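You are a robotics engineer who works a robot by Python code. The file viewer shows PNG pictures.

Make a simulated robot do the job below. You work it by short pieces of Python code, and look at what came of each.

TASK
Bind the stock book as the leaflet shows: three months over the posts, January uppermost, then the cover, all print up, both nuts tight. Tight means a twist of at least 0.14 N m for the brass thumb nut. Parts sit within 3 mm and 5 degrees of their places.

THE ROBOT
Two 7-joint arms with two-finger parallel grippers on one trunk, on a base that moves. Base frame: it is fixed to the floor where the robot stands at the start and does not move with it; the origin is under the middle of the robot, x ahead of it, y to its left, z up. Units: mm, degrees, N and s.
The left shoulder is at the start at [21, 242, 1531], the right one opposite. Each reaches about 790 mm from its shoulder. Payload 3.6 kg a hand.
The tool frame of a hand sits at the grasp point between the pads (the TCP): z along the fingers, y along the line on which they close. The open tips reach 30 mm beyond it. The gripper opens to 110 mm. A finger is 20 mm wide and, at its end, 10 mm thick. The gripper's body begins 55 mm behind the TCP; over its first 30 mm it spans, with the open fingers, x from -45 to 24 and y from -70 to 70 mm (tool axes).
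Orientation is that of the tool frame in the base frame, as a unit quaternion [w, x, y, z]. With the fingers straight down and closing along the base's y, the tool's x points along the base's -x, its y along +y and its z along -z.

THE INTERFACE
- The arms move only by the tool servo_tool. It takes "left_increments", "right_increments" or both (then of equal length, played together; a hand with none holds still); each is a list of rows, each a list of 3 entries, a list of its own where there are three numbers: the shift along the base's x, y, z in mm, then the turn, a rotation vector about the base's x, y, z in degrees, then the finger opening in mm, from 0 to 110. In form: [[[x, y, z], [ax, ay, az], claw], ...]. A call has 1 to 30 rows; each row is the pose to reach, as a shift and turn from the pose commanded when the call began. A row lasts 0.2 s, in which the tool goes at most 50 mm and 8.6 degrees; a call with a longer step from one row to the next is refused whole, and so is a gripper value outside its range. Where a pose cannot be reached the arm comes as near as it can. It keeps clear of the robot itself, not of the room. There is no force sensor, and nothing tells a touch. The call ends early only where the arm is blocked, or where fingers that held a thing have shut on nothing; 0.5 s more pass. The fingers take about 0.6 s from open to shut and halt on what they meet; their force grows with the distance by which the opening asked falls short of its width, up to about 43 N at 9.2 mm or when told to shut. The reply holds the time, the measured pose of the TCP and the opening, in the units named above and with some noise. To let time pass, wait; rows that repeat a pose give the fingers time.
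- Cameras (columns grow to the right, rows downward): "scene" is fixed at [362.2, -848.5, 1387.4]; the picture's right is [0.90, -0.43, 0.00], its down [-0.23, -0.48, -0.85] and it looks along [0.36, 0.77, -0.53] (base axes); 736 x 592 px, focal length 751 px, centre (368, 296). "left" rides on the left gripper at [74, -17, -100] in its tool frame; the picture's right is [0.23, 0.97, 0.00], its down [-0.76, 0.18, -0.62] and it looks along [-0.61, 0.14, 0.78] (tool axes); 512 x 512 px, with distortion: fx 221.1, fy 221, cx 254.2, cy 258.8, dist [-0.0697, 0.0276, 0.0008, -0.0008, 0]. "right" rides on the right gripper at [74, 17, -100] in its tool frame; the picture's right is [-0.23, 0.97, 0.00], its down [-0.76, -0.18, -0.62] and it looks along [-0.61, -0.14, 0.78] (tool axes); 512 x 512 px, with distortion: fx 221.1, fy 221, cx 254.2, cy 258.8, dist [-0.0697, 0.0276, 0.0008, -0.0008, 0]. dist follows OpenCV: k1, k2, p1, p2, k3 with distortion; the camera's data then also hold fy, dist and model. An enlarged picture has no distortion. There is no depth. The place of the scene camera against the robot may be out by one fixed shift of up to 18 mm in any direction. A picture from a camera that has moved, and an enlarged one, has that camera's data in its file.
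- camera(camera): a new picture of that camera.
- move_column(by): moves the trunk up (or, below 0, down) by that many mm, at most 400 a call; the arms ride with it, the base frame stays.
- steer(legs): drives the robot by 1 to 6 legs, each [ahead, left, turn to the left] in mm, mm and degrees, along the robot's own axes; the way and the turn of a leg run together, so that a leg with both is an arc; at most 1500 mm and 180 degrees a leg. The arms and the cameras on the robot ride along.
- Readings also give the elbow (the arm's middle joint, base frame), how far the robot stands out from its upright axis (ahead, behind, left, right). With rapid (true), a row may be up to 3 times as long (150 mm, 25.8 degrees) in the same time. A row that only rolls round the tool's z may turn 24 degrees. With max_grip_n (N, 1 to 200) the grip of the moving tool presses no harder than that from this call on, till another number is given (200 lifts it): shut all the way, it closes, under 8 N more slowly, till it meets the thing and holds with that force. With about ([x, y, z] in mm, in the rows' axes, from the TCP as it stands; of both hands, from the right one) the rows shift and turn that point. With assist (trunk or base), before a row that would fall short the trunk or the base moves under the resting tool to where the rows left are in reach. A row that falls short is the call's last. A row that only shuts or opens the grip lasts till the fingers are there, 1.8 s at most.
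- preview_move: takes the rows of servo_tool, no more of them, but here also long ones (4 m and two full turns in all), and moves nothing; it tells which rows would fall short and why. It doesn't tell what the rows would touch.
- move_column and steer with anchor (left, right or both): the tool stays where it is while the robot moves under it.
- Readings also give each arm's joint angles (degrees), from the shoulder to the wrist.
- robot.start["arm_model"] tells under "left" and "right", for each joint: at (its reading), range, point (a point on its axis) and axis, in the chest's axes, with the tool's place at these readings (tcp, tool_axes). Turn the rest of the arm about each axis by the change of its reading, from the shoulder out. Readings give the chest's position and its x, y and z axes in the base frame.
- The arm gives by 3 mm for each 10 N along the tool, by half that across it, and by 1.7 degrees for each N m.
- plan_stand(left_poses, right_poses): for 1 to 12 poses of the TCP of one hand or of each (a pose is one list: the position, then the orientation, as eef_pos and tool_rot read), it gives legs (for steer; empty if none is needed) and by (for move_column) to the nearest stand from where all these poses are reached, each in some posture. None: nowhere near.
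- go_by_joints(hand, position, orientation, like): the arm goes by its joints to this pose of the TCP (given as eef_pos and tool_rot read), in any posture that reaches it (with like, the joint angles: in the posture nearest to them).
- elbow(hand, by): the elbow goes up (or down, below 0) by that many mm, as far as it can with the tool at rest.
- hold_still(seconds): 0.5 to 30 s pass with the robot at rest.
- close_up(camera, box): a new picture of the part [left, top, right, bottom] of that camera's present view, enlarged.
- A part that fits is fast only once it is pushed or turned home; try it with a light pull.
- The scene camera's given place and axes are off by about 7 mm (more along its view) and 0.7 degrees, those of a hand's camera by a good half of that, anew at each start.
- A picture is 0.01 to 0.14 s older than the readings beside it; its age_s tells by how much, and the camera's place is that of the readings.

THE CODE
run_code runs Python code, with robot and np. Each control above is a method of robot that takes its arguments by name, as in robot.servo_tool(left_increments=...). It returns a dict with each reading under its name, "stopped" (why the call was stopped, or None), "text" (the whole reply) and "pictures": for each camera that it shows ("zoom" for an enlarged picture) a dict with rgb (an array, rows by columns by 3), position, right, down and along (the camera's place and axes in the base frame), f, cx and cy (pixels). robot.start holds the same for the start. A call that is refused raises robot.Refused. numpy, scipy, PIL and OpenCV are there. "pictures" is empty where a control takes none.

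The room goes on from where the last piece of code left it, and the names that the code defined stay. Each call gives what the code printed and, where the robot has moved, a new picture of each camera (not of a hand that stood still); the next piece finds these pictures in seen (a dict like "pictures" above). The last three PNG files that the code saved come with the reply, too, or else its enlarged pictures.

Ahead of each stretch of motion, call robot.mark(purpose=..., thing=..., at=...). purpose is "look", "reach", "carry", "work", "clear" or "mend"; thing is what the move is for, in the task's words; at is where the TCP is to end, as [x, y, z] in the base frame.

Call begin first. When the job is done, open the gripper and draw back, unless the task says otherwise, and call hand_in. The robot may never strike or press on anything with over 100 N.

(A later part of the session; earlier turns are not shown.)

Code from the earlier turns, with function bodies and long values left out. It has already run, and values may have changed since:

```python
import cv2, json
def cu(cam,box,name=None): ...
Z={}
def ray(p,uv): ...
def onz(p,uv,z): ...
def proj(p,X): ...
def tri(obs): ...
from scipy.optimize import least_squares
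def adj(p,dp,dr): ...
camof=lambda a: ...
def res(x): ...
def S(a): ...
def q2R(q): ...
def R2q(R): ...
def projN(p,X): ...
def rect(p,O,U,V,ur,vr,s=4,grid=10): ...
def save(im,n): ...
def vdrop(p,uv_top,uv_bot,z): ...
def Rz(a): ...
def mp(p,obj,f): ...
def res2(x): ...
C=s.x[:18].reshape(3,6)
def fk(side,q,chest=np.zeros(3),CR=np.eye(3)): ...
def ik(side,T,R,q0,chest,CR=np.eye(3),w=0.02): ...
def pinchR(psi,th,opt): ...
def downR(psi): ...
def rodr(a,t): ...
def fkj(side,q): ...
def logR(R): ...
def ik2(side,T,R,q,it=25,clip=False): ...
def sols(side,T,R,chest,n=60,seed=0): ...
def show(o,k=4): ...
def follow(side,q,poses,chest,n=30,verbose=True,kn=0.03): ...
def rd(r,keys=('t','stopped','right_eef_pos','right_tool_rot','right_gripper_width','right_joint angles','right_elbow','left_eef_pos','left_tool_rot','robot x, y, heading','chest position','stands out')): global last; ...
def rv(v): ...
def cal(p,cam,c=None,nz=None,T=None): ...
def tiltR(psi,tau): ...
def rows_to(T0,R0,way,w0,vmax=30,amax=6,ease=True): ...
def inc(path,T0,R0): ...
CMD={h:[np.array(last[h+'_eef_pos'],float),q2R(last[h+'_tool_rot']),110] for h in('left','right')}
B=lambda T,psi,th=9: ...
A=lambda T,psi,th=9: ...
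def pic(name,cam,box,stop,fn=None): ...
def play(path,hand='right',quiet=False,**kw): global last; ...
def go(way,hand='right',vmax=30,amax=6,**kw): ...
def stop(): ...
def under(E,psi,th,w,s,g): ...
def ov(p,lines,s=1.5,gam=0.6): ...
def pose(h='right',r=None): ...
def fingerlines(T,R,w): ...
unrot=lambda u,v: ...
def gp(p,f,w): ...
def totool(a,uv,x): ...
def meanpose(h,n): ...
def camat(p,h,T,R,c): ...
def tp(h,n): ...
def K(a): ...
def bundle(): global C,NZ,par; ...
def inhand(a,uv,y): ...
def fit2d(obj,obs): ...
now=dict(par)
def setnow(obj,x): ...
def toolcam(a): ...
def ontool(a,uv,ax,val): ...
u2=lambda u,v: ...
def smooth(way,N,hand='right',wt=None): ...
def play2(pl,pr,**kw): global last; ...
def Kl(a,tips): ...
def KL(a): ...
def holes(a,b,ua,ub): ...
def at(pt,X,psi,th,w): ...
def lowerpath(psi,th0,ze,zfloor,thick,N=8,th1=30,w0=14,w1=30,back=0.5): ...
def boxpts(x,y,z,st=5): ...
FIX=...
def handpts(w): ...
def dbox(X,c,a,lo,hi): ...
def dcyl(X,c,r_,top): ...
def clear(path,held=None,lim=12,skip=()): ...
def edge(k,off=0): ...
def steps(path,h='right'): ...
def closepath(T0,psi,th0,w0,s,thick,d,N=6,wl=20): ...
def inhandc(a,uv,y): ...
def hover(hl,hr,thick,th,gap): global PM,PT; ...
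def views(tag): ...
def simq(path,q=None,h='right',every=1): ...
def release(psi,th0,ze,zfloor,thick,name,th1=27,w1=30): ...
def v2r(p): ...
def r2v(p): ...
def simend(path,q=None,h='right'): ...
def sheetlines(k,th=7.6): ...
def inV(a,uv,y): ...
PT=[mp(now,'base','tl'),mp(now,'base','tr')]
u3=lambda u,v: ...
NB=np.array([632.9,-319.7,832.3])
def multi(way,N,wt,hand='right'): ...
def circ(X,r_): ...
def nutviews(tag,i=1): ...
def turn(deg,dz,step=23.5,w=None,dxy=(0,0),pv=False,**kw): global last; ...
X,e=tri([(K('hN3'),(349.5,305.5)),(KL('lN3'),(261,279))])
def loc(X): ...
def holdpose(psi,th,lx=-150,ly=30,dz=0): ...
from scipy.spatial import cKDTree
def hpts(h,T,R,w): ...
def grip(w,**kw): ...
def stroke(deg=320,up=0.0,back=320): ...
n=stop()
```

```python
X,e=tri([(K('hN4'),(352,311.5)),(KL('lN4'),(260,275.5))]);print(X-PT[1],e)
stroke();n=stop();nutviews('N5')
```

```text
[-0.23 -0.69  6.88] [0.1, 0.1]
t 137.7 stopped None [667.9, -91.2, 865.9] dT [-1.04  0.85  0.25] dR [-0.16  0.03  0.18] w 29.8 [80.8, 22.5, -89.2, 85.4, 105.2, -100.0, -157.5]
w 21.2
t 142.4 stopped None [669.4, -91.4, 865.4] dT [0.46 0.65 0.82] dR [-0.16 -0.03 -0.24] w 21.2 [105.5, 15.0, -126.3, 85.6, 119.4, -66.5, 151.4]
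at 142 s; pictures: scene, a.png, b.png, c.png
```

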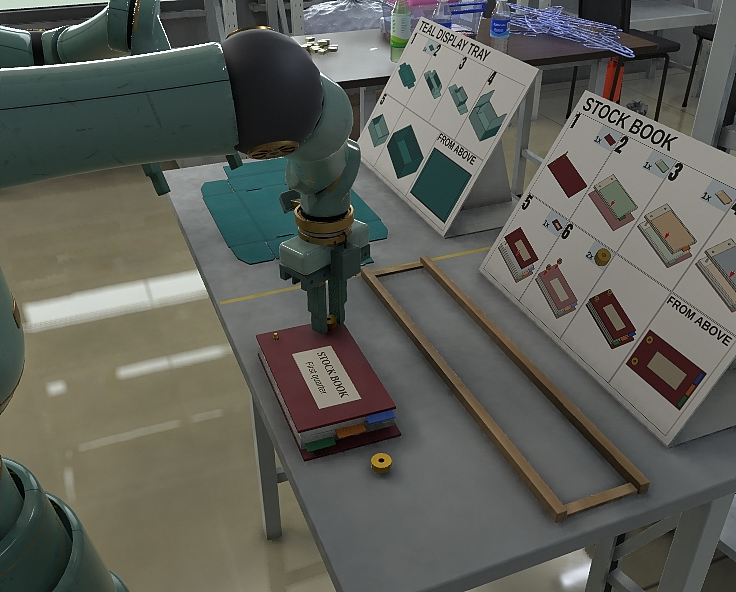

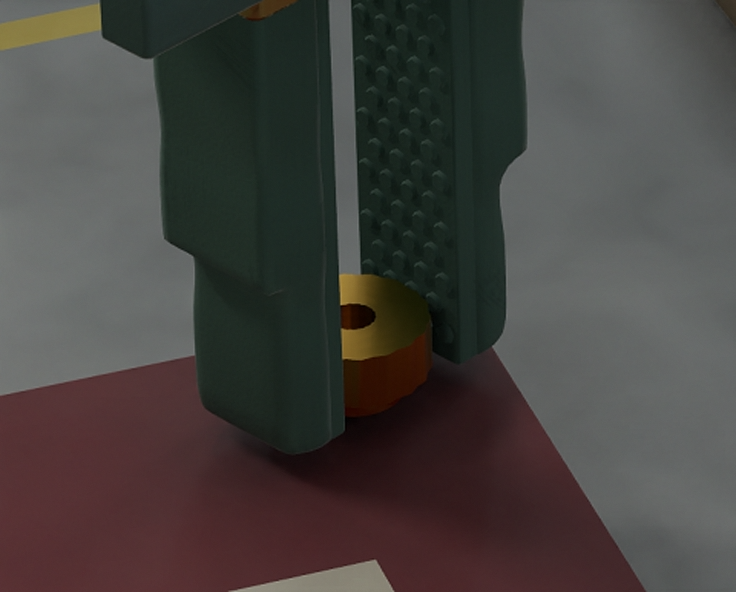

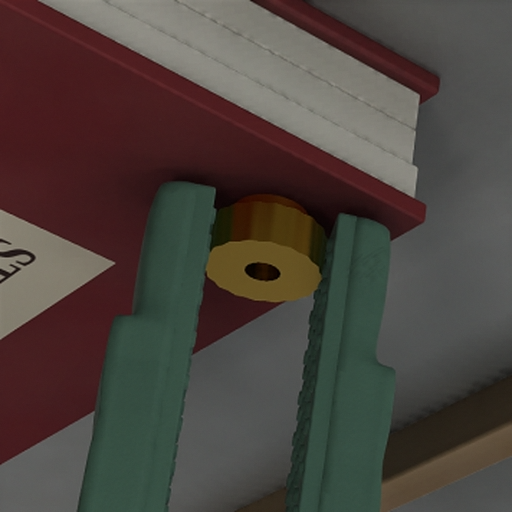

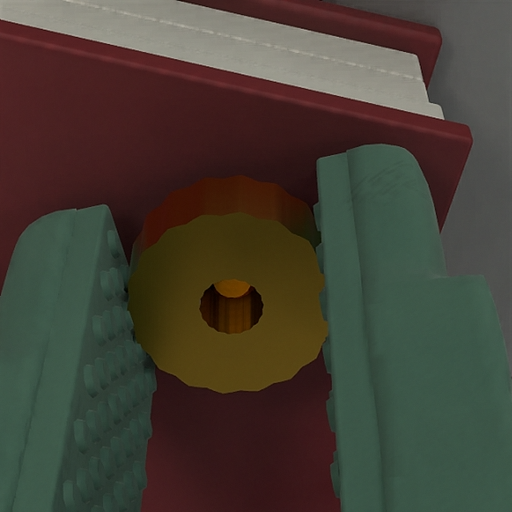

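```python
X,e=tri([(K('hN5'),(351.5,316.5)),(KL('lN5'),(262.5,270.5))]);print(X-PT[1],e)
def stroke(deg=320,up=0.0,back=320):
    grip(30);turn(back,up)
    if last['stopped']:return
    grip(0);print('w',last['right_gripper_width']);turn(-deg,-1.0*deg/360)
stroke(up=0.3);n=stop();nutviews('N6')
```

```text
[-0.12 -0.34  5.86] [0.2, 0.2]
t 146.4 stopped None [669.1, -91.0, 864.3] dT [ 0.16  1.05 -0.58] dR [-0.04  0.25  0.18] w 30.0 [81.3, 22.5, -89.7, 85.4, 105.6, -99.7, -157.7]
w 21.1
t 151.0 stopped None [668.0, -90.5, 865.1] dT [-0.94  1.55  1.11] dR [ 0.03  0.25 -0.08] w 21.1 [105.7, 14.9, -126.7, 85.6, 119.9, -66.0, 150.7]
at 151 s; pictures: scene, a.png, b.png, c.png
```

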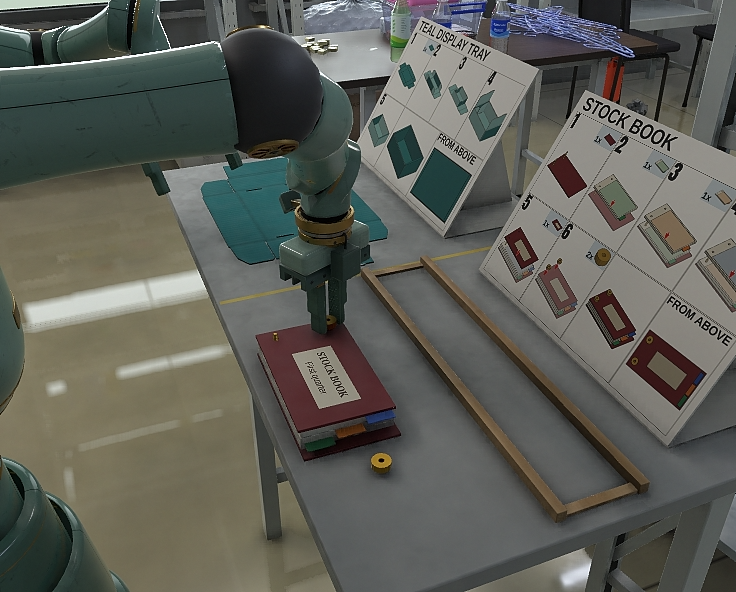

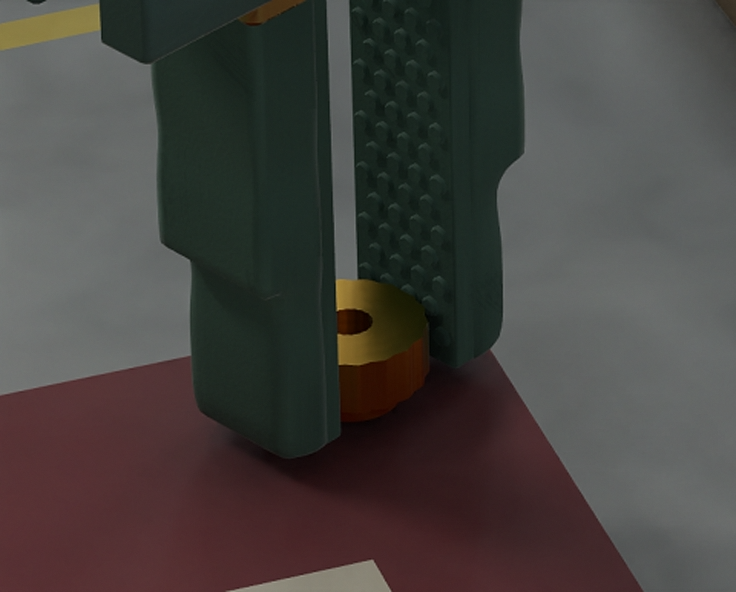

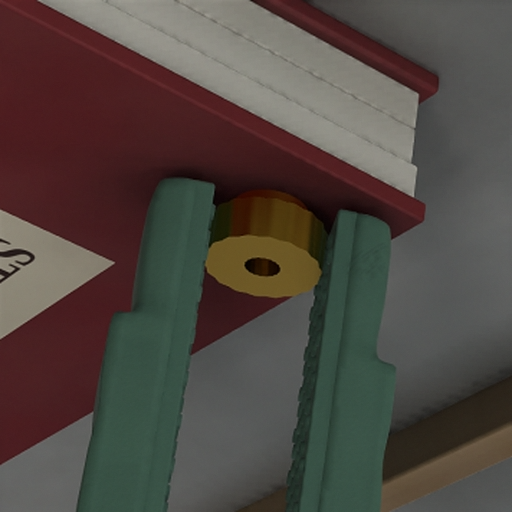

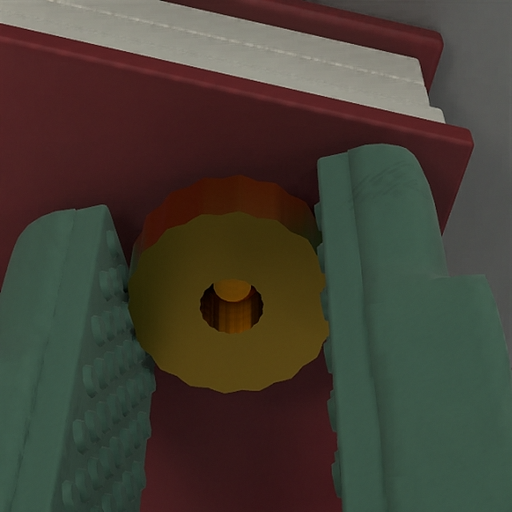

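```python
X,e=tri([(K('hN6'),(349,321.5)),(KL('lN6'),(262,266))]);print(X-PT[1],e)
for psi_,th in[(-30,30),(-33,29),(-35,30)]:
    hp_=holdpose(psi_,th,-159,32);way=[(np.array([520,-10,945]),tiltR(-58,46),40),(np.array([548,-185,885]),tiltR(psi_-8,88-th),0),(hp_[0]+[-2,2,14],hp_[1],0),(hp_[0]+[0,0,4],hp_[1],0)]
    pl=smooth(way,20,'left',wt=[170,190,75,20])
    T,R,_=CMD['right'];rows=[[[0,0,0.3*min(i,14)/14],[0,0,320*min(i,14)/14],30] for i in range(1,21)]
    dmin=min(cKDTree(hpts('left',*a)).query(hpts('right',T,Rz(b[1][2])@R,30))[0].min() for a,b in zip(pl,rows))
    dbook=min(dbox(hpts('left',*a),(now['base_x'],now['base_y']),now['base_a'],(-175,-57,799),(18,57,830.8)) for a in pl[:-3])
    tr=cKDTree(hpts('left',*hp_));d1=min(tr.query(hpts('right',PT[0]+[0,0,24],downR(a),32))[0].min() for a in range(0,360,15))
    pv=robot.preview_move(left_increments=inc(pl,*CMD['left'][:2]),right_increments=rows)['text']
    print(psi_,th,steps(pl,'left'),'hands',round(dmin),'book',round(dbook),'post1 sweep',round(d1),pv)
    if pv.startswith('every'):break
```

```text
[-0.45 -0.22  5.07] [0.2, 0.2]
-30 30 (np.float64(33.9), np.float64(4.2)) hands 57 book 17 post1 sweep 27 every row is in reach
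at 151 s; pictures: scene
```

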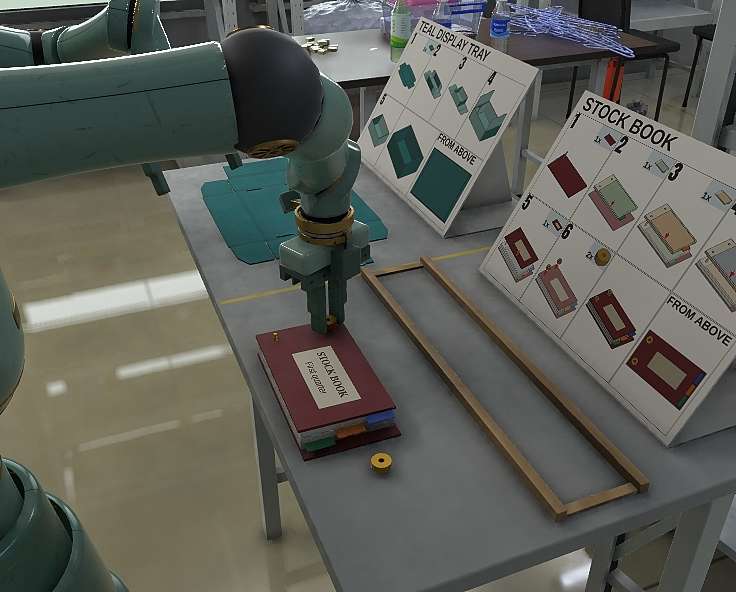

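```python
grip(30)
robot.mark(purpose='reach',thing='stock book, to hold it while the nuts are tightened',at=hp_[0].round(1).tolist())
r=robot.servo_tool(left_increments=inc(pl,*CMD['left'][:2]),right_increments=rows);last=r
CMD['left']=list(pl[-1]);CMD['right']=[T+[0,0,0.3],Rz(320)@R,30]
for h in CMD:print(h,r['stopped'],np.array(r[h+'_eef_pos'])-CMD[h][0],np.degrees(logR(q2R(r[h+'_tool_rot'])@CMD[h][1].T)),r[h+'_gripper_width'],r[h+'_joint angles'])
n=stop()
pic('h43','scene',[260,365,360,445],n);pic('l19','left',[205,170,305,270],n)
print(tp('left',n)[0]-CMD['left'][0])
L=fingerlines(*CMD['left'][:2],1.8)+fingerlines(CMD['left'][0],CMD['left'][1]@np.diag([1,-1,1]),1.8)
save(ov(K('h43'),L,1),'a.png');save(np.ascontiguousarray(np.rot90(ov(K('l19'),[],1.2),2)),'b.png')
pic('h44','scene',[290,285,370,349],n,'c.png')
```

```text
left None [ 2.14 -0.69 -1.88] [-0.08 -0.28 -0.12] 0.1 [41.4, -14.6, -83.0, 79.2, 0.5, -76.9, 86.9]
right None [-0.24 -1.35  0.11] [ 0.    0.   -0.07] 30.4 [80.5, 22.7, -88.8, 85.7, 105.0, -100.1, -157.4]
[ 0.71 -0.36 -0.16]
at 157 s; pictures: scene, right, left, a.png, b.png, c.png
```

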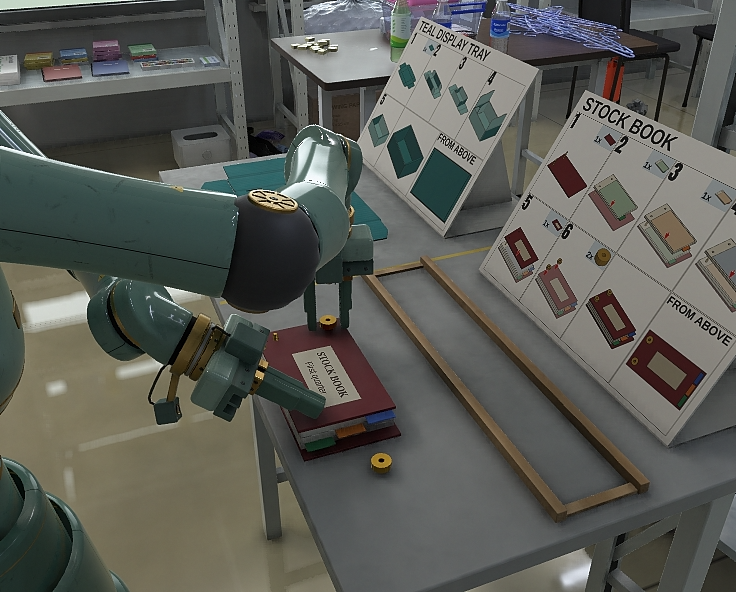

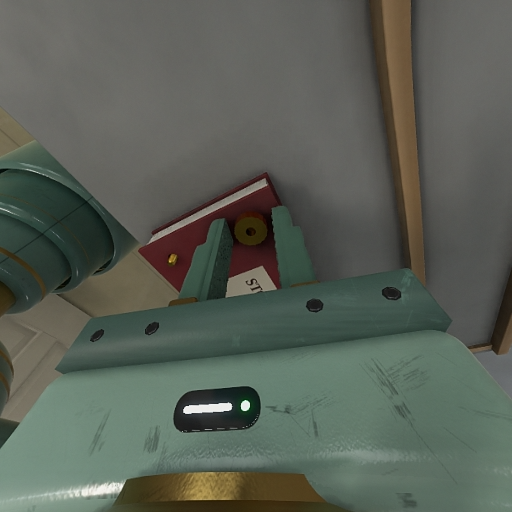

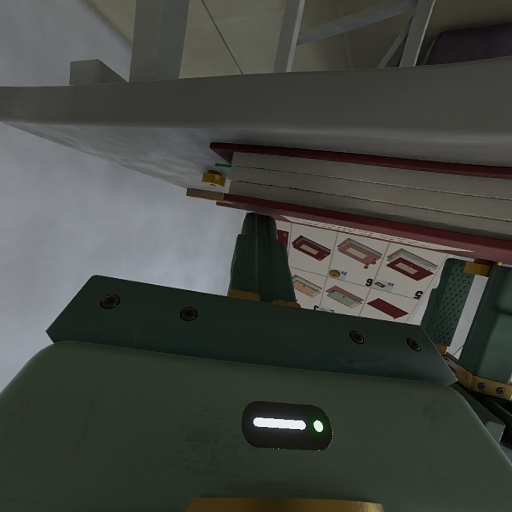

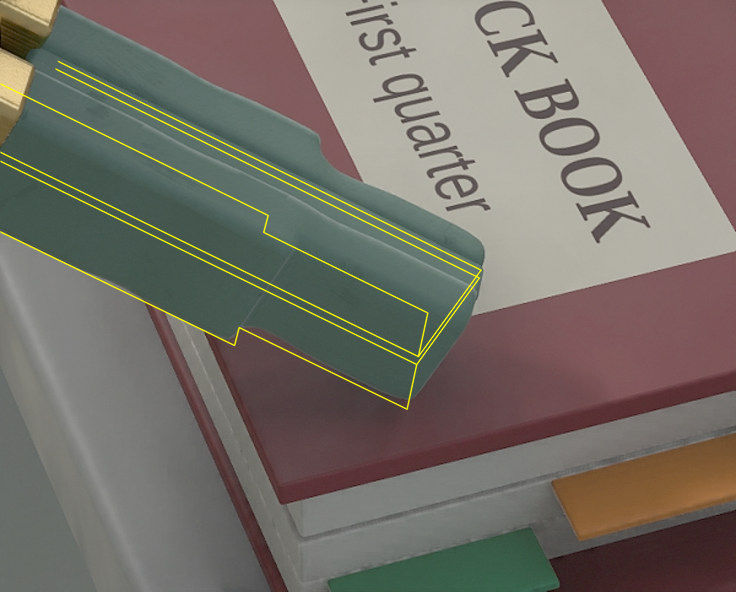

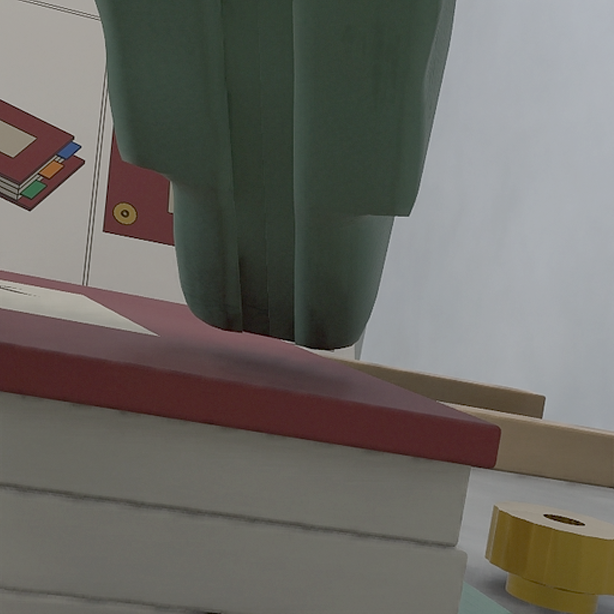

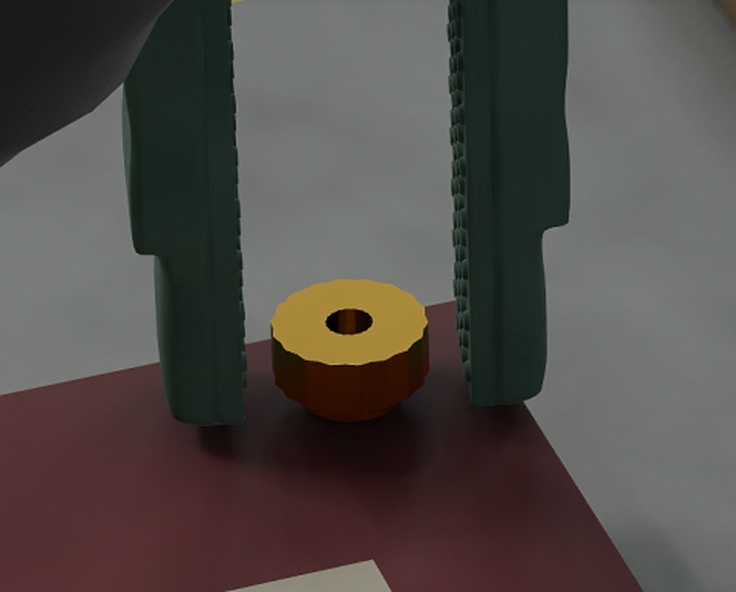

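```python
def knurl(p):
    """phase of the nut's knurls in the tool frame (deg), from the right camera's enlargement"""
    q=camat(p,'right',np.zeros(3),np.eye(3),C);im=p['rgb'].astype(np.float32);yl=cv2.GaussianBlur((im[...,1]-im[...,2])/(im[...,1]+im[...,2]+10),(0,0),0.8)
    th=np.radians(np.arange(110,250,0.5));rr=np.arange(8,14,0.03);c=np.array([-0.5,0,22.]);rad=[]
    for t in th:
        uv=projN(q,c+rr[:,None]*[np.cos(t),np.sin(t),0]).astype(np.float32);v=cv2.remap(yl,uv[None,:,0],uv[None,:,1],cv2.INTER_LINEAR)[0]
        rad.append(rr[np.argmax(v<0.5*(v[:10].mean()+v[-10:].mean()))])
    rad=np.array(rad);A=np.c_[np.ones_like(th),np.cos(th),np.sin(th),np.cos(2*th),np.sin(2*th)];d=np.clip(rad-A@np.linalg.lstsq(A,rad,rcond=None)[0],-.5,.5)
    F={k:(d*np.exp(1j*k*th)).mean() for k in range(14,26)};k=max(F,key=lambda k:abs(F[k]))
    return k,round(float(np.degrees(np.angle(F[18]))/18),1),round(abs(F[18]),3)
print([knurl(Z[a]) for a in['r28','rN1','rN2','rN3','rN4','rN5','rN6']])
T,R,_=CMD['left'];TP=T+[0.6,-0.35,-5.8]
robot.mark(purpose='work',thing='stock book, held down',at=TP.round(1).tolist())
play(smooth([(TP,R,0)],3,'left'),'left')
robot.mark(purpose='work',thing='first brass thumb nut',at=(CMD['right'][0]-[0,0,0.8]).round(1).tolist())
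grip(0);k0=knurl(cu('right',[215,185,295,265]));print(k0,last['right_gripper_width'])
turn(-210,-0.55);n=stop()
print(knurl(pic('rN7','right',[215,185,295,265],n,'c.png')));pic('hN7','scene',[290,285,370,349],n,'a.png')
pic('l20','left',[205,170,305,270],n);save(np.ascontiguousarray(np.rot90(ov(K('l20'),[],1.2),2)),'b.png');print('left',tp('left',n)[0]-CMD['left'][0])
```

```text
[(17, 2.6, np.float64(0.09)), (18, 2.3, np.float64(0.096)), (18, 2.3, np.float64(0.093)), (18, 2.0, np.float64(0.094)), (18, -0.6, np.float64(0.072)), (19, 0.1, np.float64(0.073)), (19, -0.6, np.float64(0.071))]
t 157.5 rows 3 stopped None pos [573.3, -236.4, 855.2] dT [ 0.74 -1.14  3.22] dR [-0.29 -0.49 -0.33] w 0.1 q [41.4, -14.7, -83.3, 78.3, -0.4, -75.9, 87.3] elbow [396.8, 134.8, 944.3] chest [212.8, 0.5, 1190.4]
(18, -0.4, np.float64(0.076)) 20.8
t 162.0 stopped None [668.6, -91.5, 864.7] dT [-0.34  0.55  0.96] dR [-0.07 -0.15 -0.16] w 20.8 [94.8, 20.3, -109.9, 85.4, 111.4, -81.5, 47.6]
(18, -2.1, np.float64(0.069))
left [ 0.16 -0.    3.54]
at 162 s; pictures: scene, right, c.png, a.png, b.png
```

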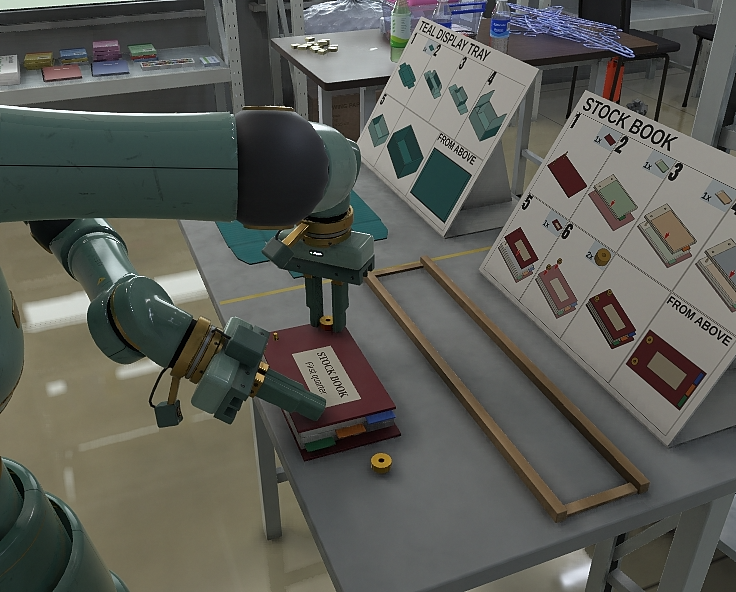

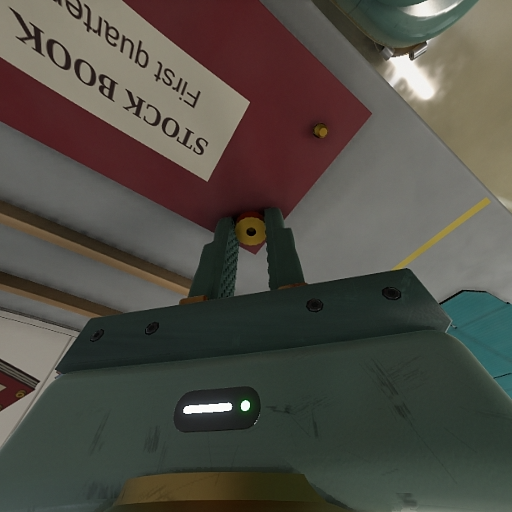

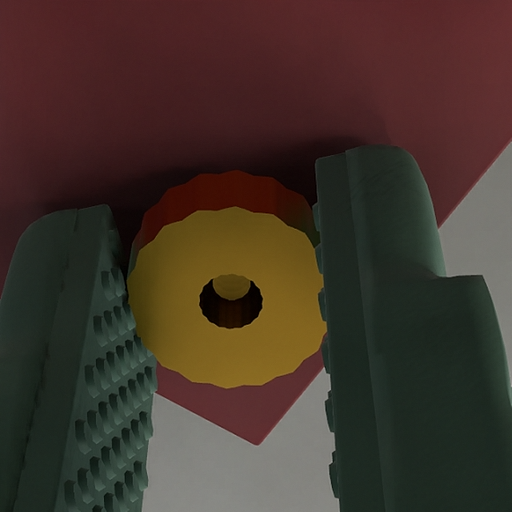

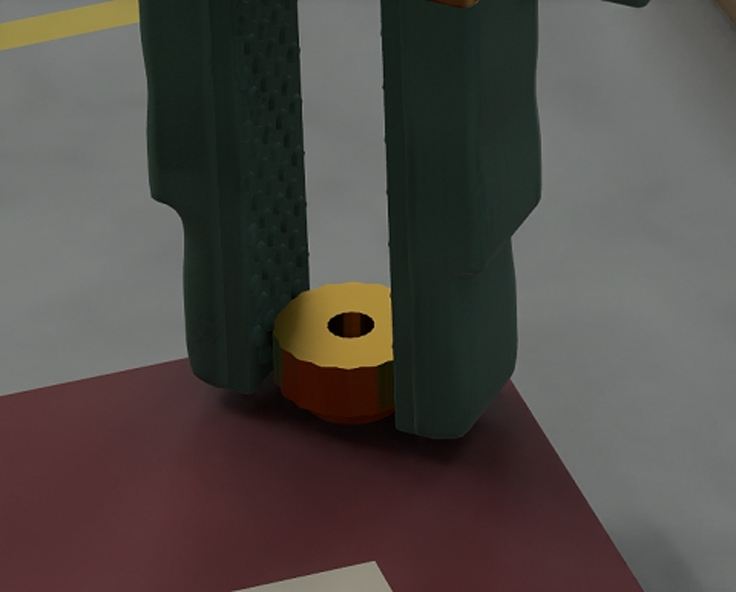

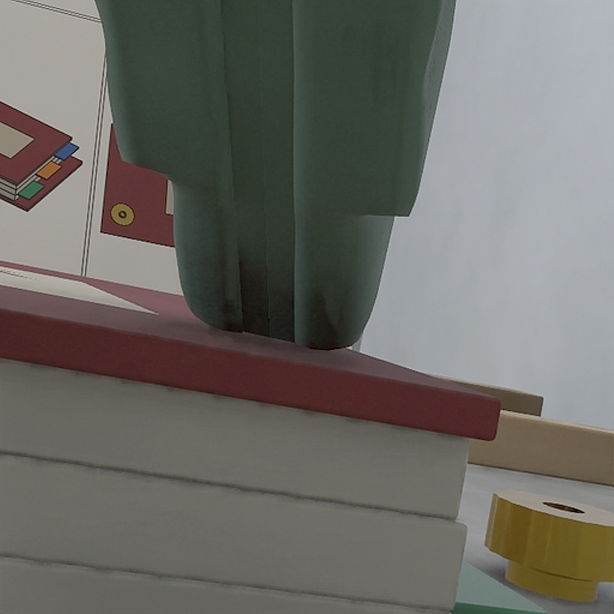

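```python
def chk(tag,i=1):
    global n;n=stop()
    print('knurl',knurl(pic('r'+tag,'right',[215,185,295,265],n,'c.png')));pic('h'+tag,'scene',[[240,300,320,364],[290,285,370,349]][i],n,'a.png')
    print('yaw lag',np.degrees(logR(tp('right',n)[1]@CMD['right'][1].T)))
turn(-50,-0.1,step=17);chk('N8')
```

```text
t 163.2 stopped None [668.7, -91.5, 864.5] dT [-0.24  0.55  0.86] dR [-0.11  0.01 -0.02] w 20.8 [99.3, 18.4, -116.8, 85.3, 114.5, -75.4, 95.1]
knurl (18, -3.6, np.float64(0.067))
yaw lag [-0.15  0.04 -0.02]
at 163 s; pictures: scene, right, c.png, a.png
```

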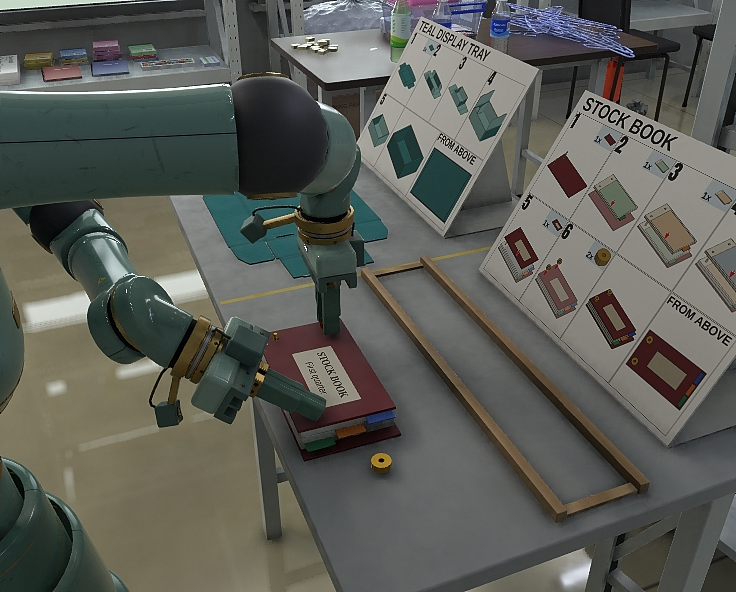

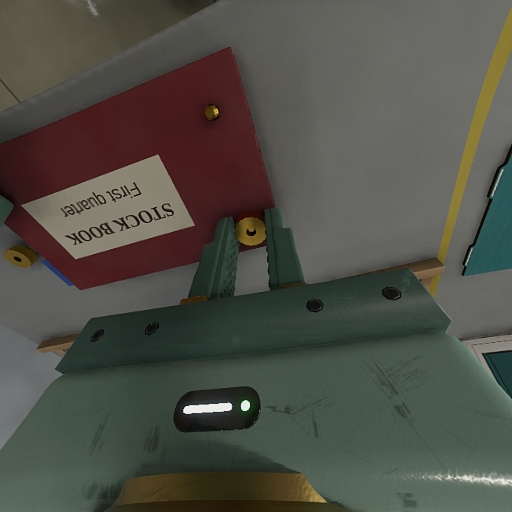

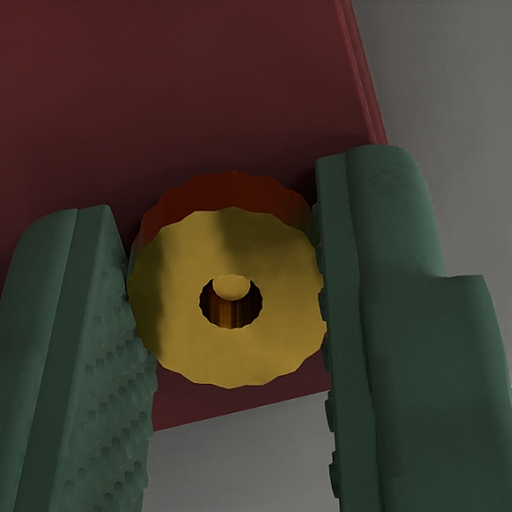

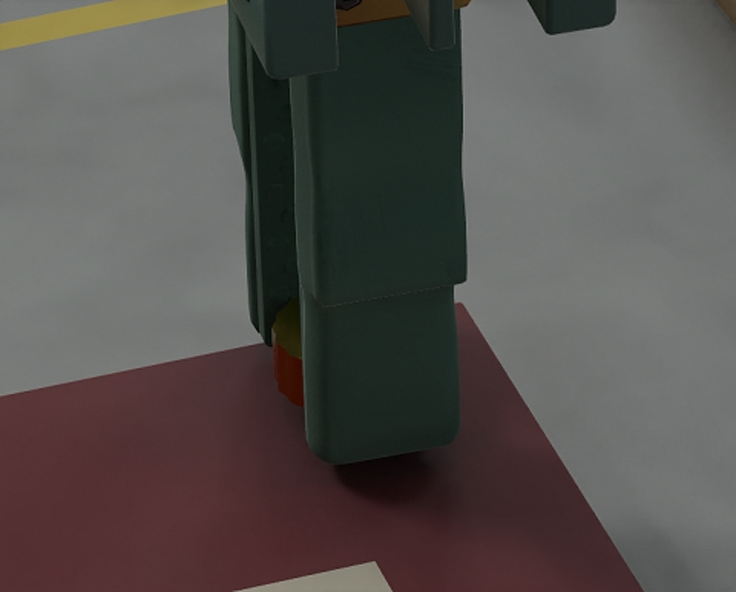

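```python
turn(-68,-0.15,step=17);chk('N9')
```

```text
t 164.3 stopped None [668.7, -91.7, 864.3] dT [-0.24  0.35  0.81] dR [0.05 0.25 0.13] w 20.8 [105.5, 14.9, -126.5, 85.3, 119.9, -66.3, 158.5]
knurl (19, -6.9, np.float64(0.052))
yaw lag [0.11 0.24 0.18]
at 164 s; pictures: scene, right, c.png, a.png
```

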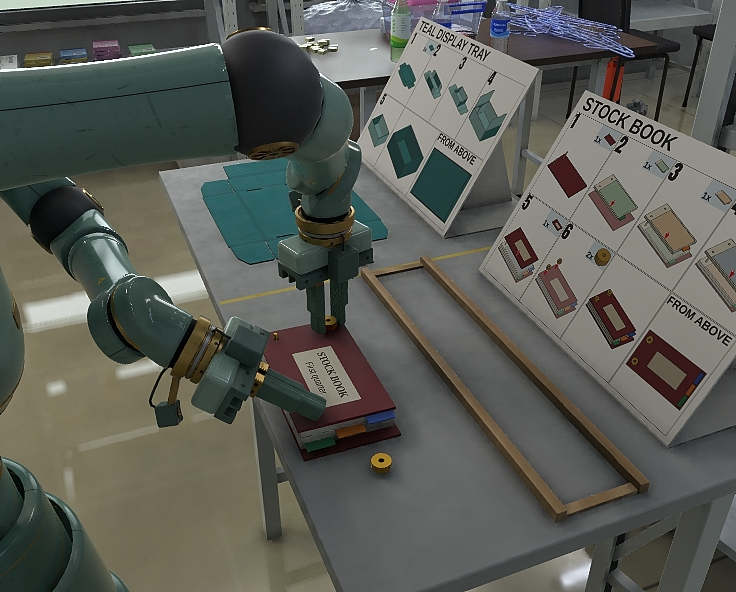

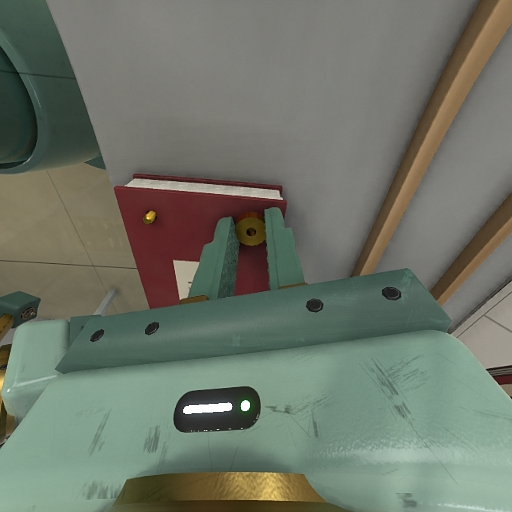

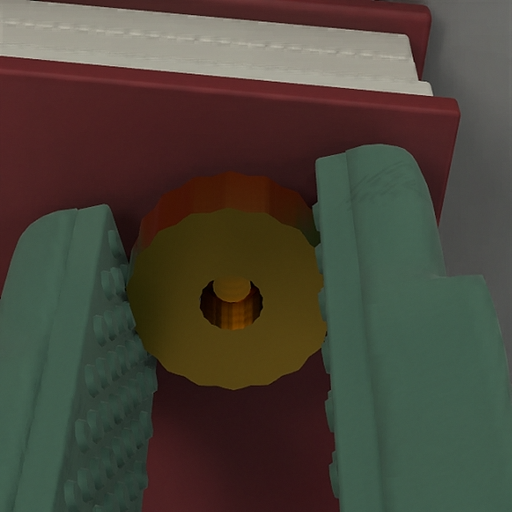

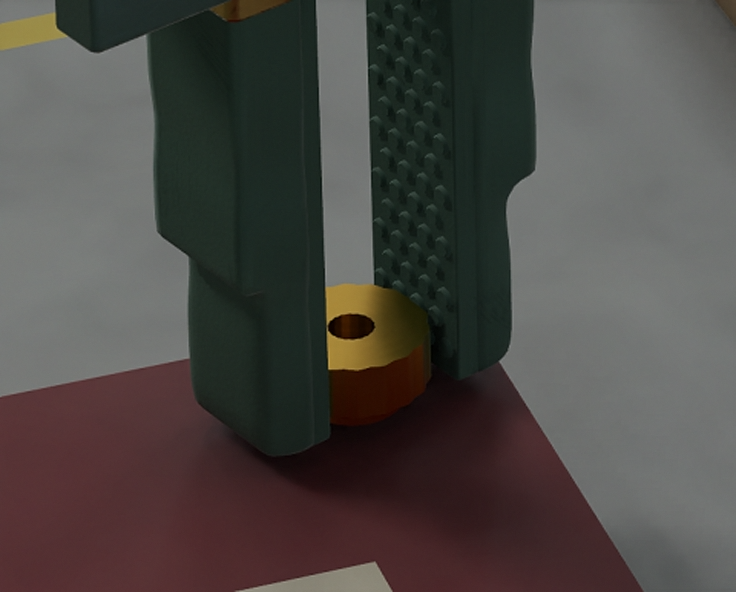

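```python
turn(-8,0,step=4);chk('N10')
def nutrect(a): return rect(toolcam(a),[0,0,22],[0,1,0],[-1,0,0],(-14,14),(-14,14),12,0)
save(np.hstack([nutrect(a) for a in['rN8','rN9','rN10']]),'b.png')
```

```text
t 165.1 stopped None [668.8, -91.7, 864.3] dT [-0.14  0.35  0.81] dR [-0.01  0.16  0.32] w 20.8 [106.2, 14.5, -127.6, 85.4, 120.6, -65.2, 165.6]
knurl (19, -6.9, np.float64(0.049))
yaw lag [0.05 0.16 0.41]
at 165 s; pictures: scene, right, c.png, a.png, b.png
```

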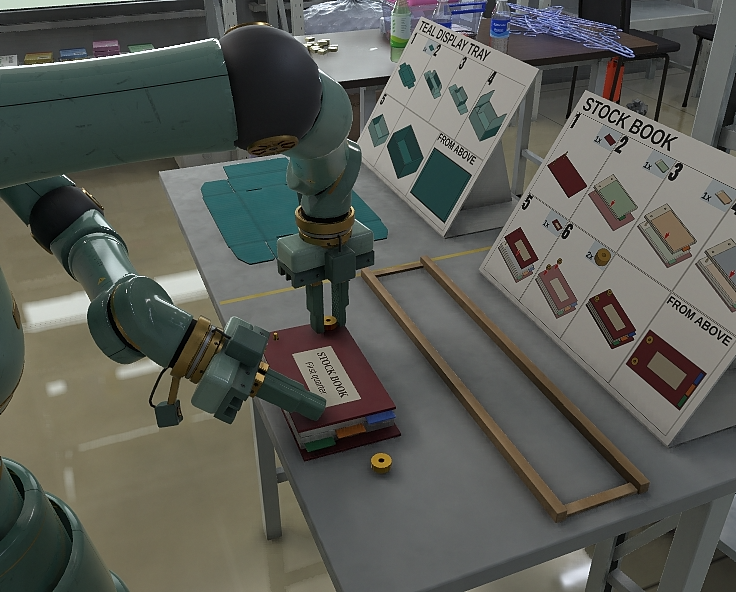

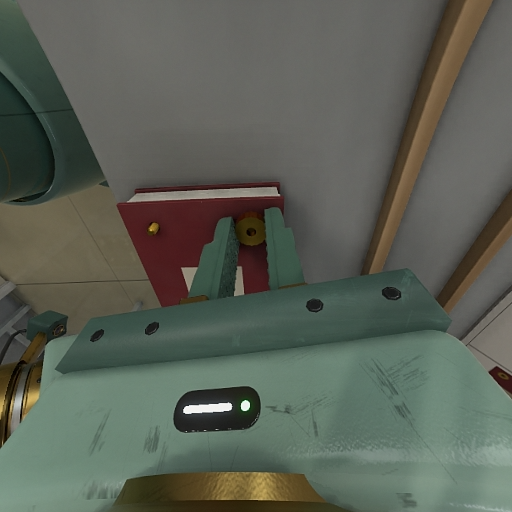

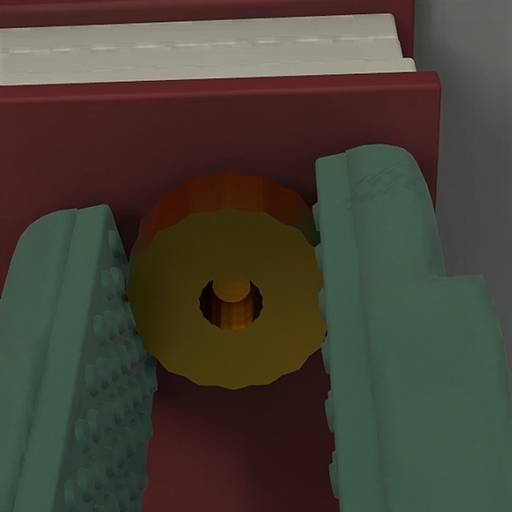

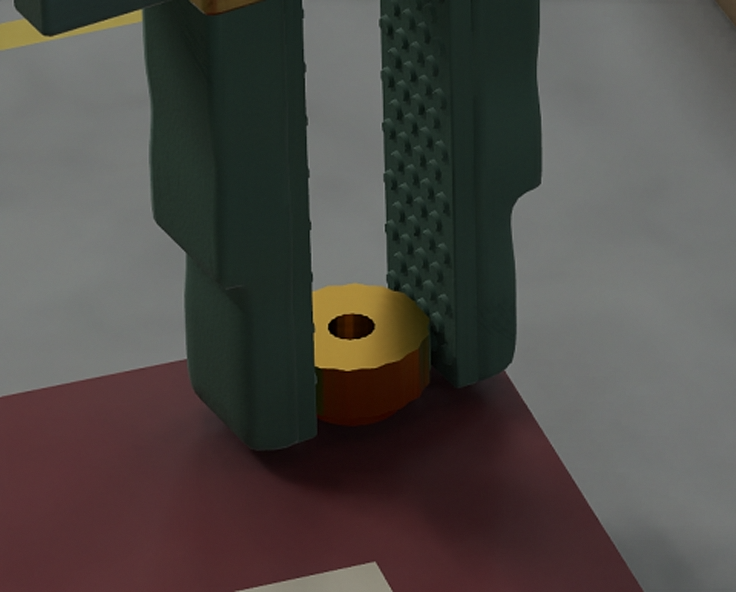

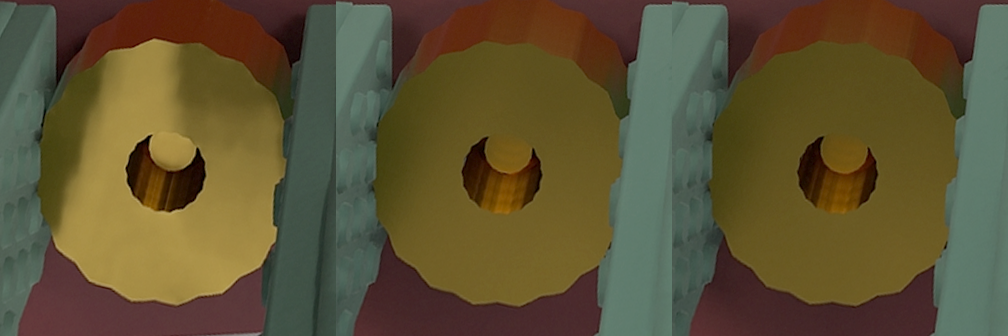

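```python
def far(): return cu('right',[290,0,510,220])
def rotbetween(p0,p1):
    """small turn of the hand camera between two pictures, about the base's axes (deg)"""
    g=[cv2.GaussianBlur(cv2.cvtColor(p['rgb'],cv2.COLOR_RGB2GRAY).astype(np.float32),(0,0),1.2) for p in(p0,p1)]
    q=camat(p0,'right',*CMD['right'][:2],C);v,u=np.mgrid[8:504:2,8:504:2]
    D=((u-q['cx'])/q['f'])[...,None]*q['right']+((v-q['cy'])/q['f'])[...,None]*q['down']+q['along'];X=q['position']+D*((806-q['position'][2])/D[...,2])[...,None]
    m=~((u<130)&(v>400));T=CMD['right'][0]
    def f(x):
        uv=projN(q,T+(X-T)@Rz(x[0])).astype(np.float32);from scipy.ndimage import map_coordinates as mc
        return (mc(g[1],[uv[...,1],uv[...,0]],order=1,mode='nearest')*(1+x[1])-g[0][v,u])[m]
    return round(float(least_squares(f,[0,0],diff_step=None,x_scale=[.1,.01],jac=lambda x:np.c_[(f(x+[.02,0])-f(x-[.02,0]))/.04,(f(x+[0,.01])-f(x))/.01],loss='soft_l1').x[0]),3)
p0=far();s0=cu('scene',[260,180,380,290]);grip(30);p1=far();s1=cu('scene',[260,180,380,290])
print('spring back',rotbetween(p0,p1),np.degrees(logR(q2R(last['right_tool_rot'])@CMD['right'][1].T)))
save(np.hstack([p0['rgb'],p1['rgb']]),'a.png')
```

```text
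spring back -0.807 [ 0.07  0.25 -0.16]
at 166 s; pictures: scene, right, a.png
```

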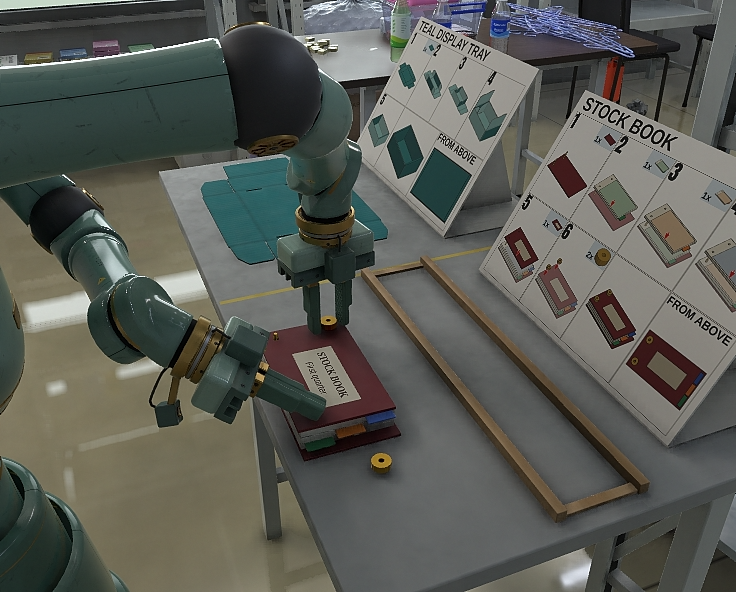

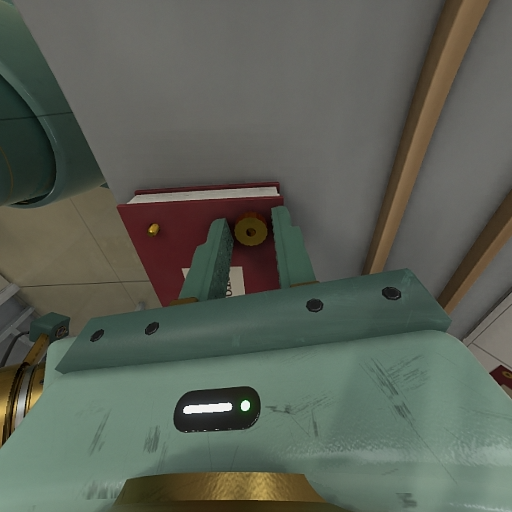

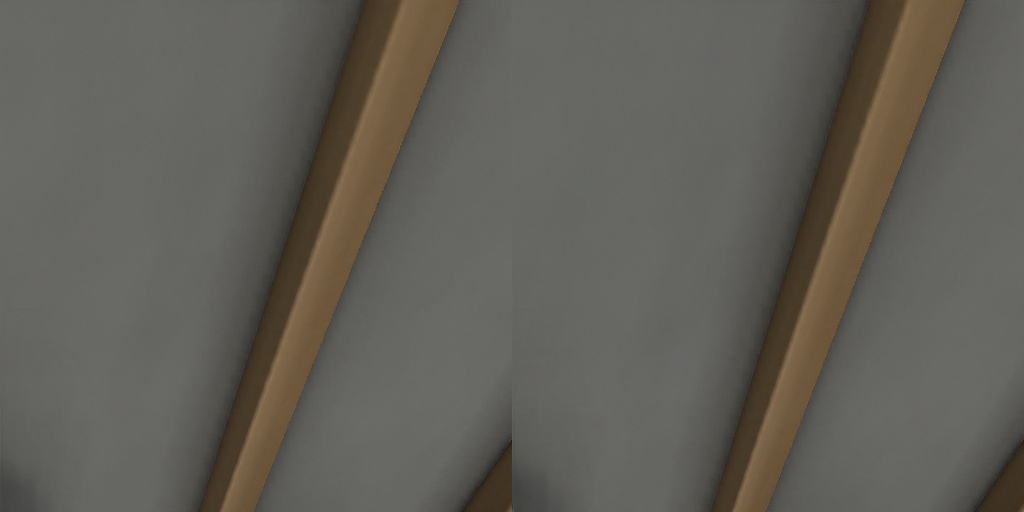

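```python
turn(46,0);grip(0,max_grip_n=13);chk('N11')
turn(-8,0,step=4);chk('N12')
save(np.hstack([nutrect(a) for a in['rN11','rN12']]),'b.png')
```

```text
t 166.4 stopped None [668.1, -92.0, 864.4] dT [-0.84  0.05  0.91] dR [-0.03  0.25  0.19] w 29.8 [101.8, 17.0, -121.1, 85.1, 116.6, -71.4, 123.0]
knurl (19, -0.1, np.float64(0.064))
yaw lag [-0.03  0.27  0.25]
t 168.2 stopped None [668.5, -92.1, 863.9] dT [-0.44 -0.05  0.41] dR [-0.27  0.24 -0.05] w 21.3 [102.4, 16.5, -122.2, 84.9, 117.2, -70.4, 130.5]
knurl (20, -9.2, np.float64(0.048))
yaw lag [-0.2   0.24  0.06]
at 168 s; pictures: scene, right, c.png, a.png, b.png
```

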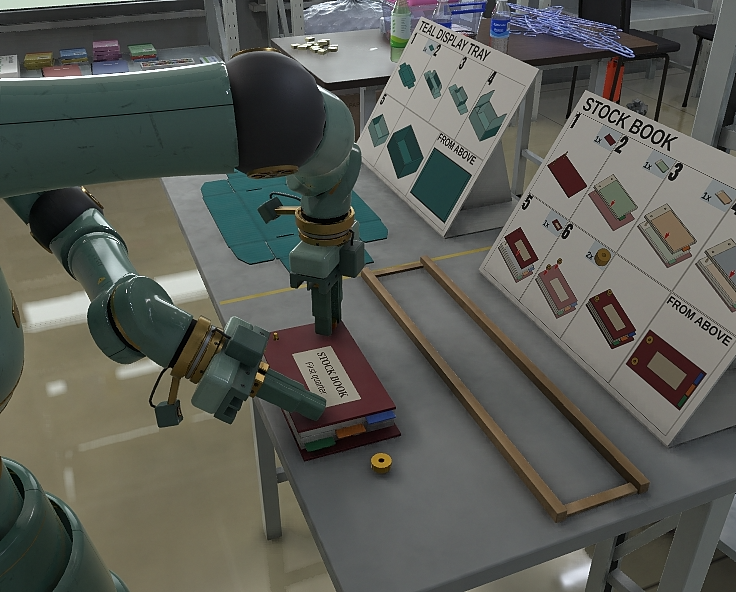

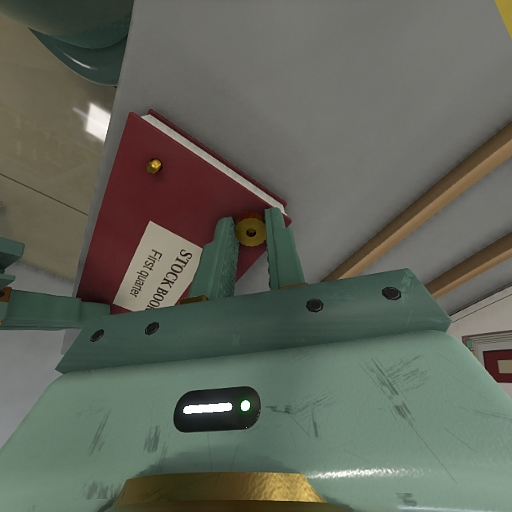

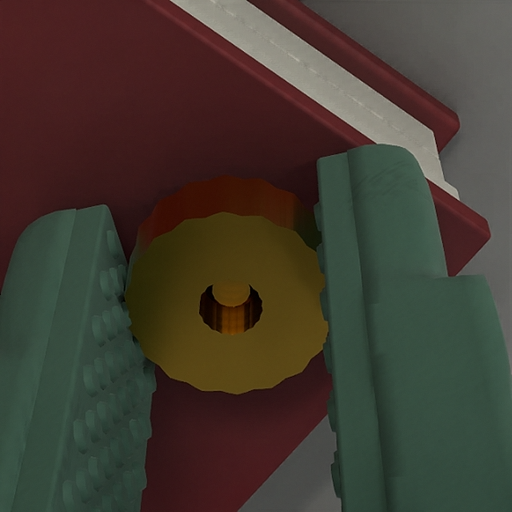

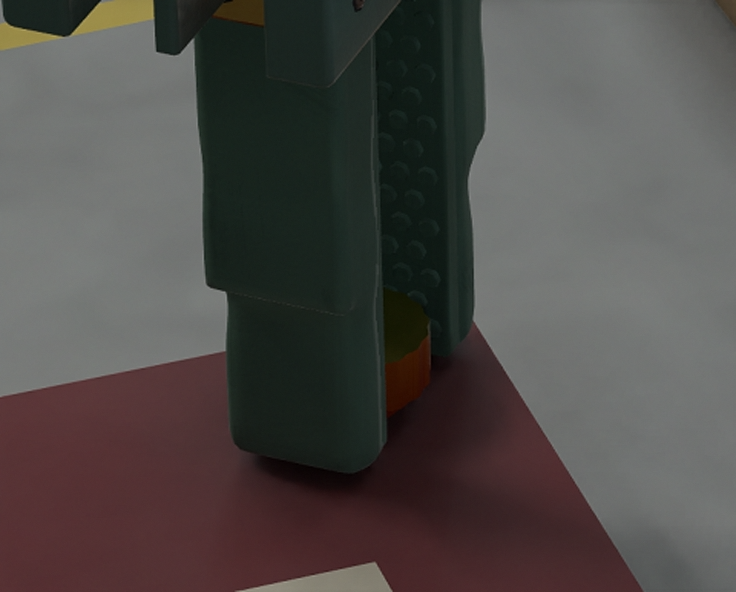

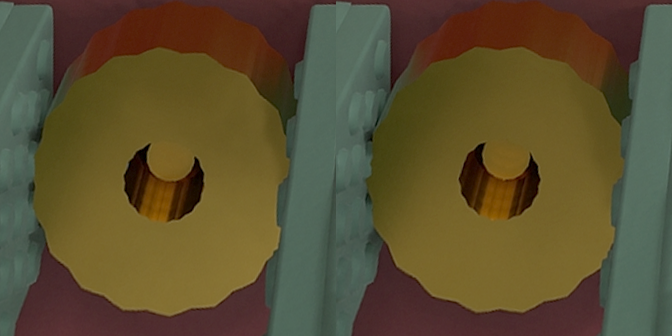

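```python
from scipy.ndimage import map_coordinates as mc
def spring(pairs):
    T=CMD['right'][0];S_=[]
    for p0,p1,z,mask in pairs:
        g=[cv2.GaussianBlur(cv2.cvtColor(p['rgb'],cv2.COLOR_RGB2GRAY).astype(np.float32),(0,0),2) for p in(p0,p1)]
        g=[a-cv2.GaussianBlur(a,(0,0),10) for a in g]
        q=camat(p0,'right',*CMD['right'][:2],C);v,u=np.mgrid[14:498:2,14:498:2]
        D=((u-q['cx'])/q['f'])[...,None]*q['right']+((v-q['cy'])/q['f'])[...,None]*q['down']+q['along'];X=q['position']+D*((z-q['position'][2])/D[...,2])[...,None]
        Dt=D@CMD['right'][1];ot=CMD['right'][1].T@(q['position']-T);P=ot+Dt*((10-ot[0])/Dt[...,0])[...,None]
        hand=(Dt[...,0]<0)&((P[...,2]<-28)|((np.abs(P[...,1])<40)&(P[...,2]<48)))
        m=mask(X)&~hand;S_.append((q,X[m],g[1],g[0][v,u][m]))
    def f(x): 
        out=[]
        for q,X,g1,g0 in S_:
            uv=projN(q,T+(X-T-x[1:])@Rz(x[0]));out.append(mc(g1,[uv[:,1],uv[:,0]],order=1,mode='nearest')-g0)
        return np.r_[np.concatenate(out),x[1:]*3]
    return least_squares(f,np.zeros(4),jac=lambda x:np.stack([(f(x+e*.03)-f(x-e*.03))/.06 for e in np.eye(4)],1),loss='soft_l1',f_scale=3).x
onrail=lambda X:(X[...,0]>735)&(X[...,0]<905)
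def oncover(X):
    L=(X-[now['base_x'],now['base_y'],0])@Rz(now['base_a']);return (L[...,0]>-125)&(L[...,0]<-20)&(np.abs(L[...,1])<40)
print('first release (rail only)',spring([(p0,p1,808,lambda X:X[...,0]>-1e9)]))
boxes=[[60,130,260,330],[312,90,512,290]]
A0=[cu('right',b) for b in boxes];grip(30);A1=[cu('right',b) for b in boxes]
print(spring([(A0[0],A1[0],830.8,oncover),(A0[1],A1[1],808,onrail)]),spring([(A0[0],A1[0],830.8,oncover)]),np.degrees(logR(q2R(last['right_tool_rot'])@CMD['right'][1].T)))
n=stop();print(knurl(pic('rN13','right',[215,185,295,265],n,'c.png')));pic('hN13','scene',[290,285,370,349],n,'a.png')
p=pic('l21','left',[440,225,512,297],n);save(np.ascontiguousarray(np.rot90(ov(p,[],1.2),2)),'b.png')
```

```text
first release (rail only) [-0.72  0.22 -0.   -0.11]
[-0.08  0.15  0.03 -0.22] [-0.1   0.18  0.04 -0.19] [-0.27  0.24 -0.05]
(19, -7.8, np.float64(0.072))
at 169 s; pictures: scene, right, c.png, a.png, b.png
```

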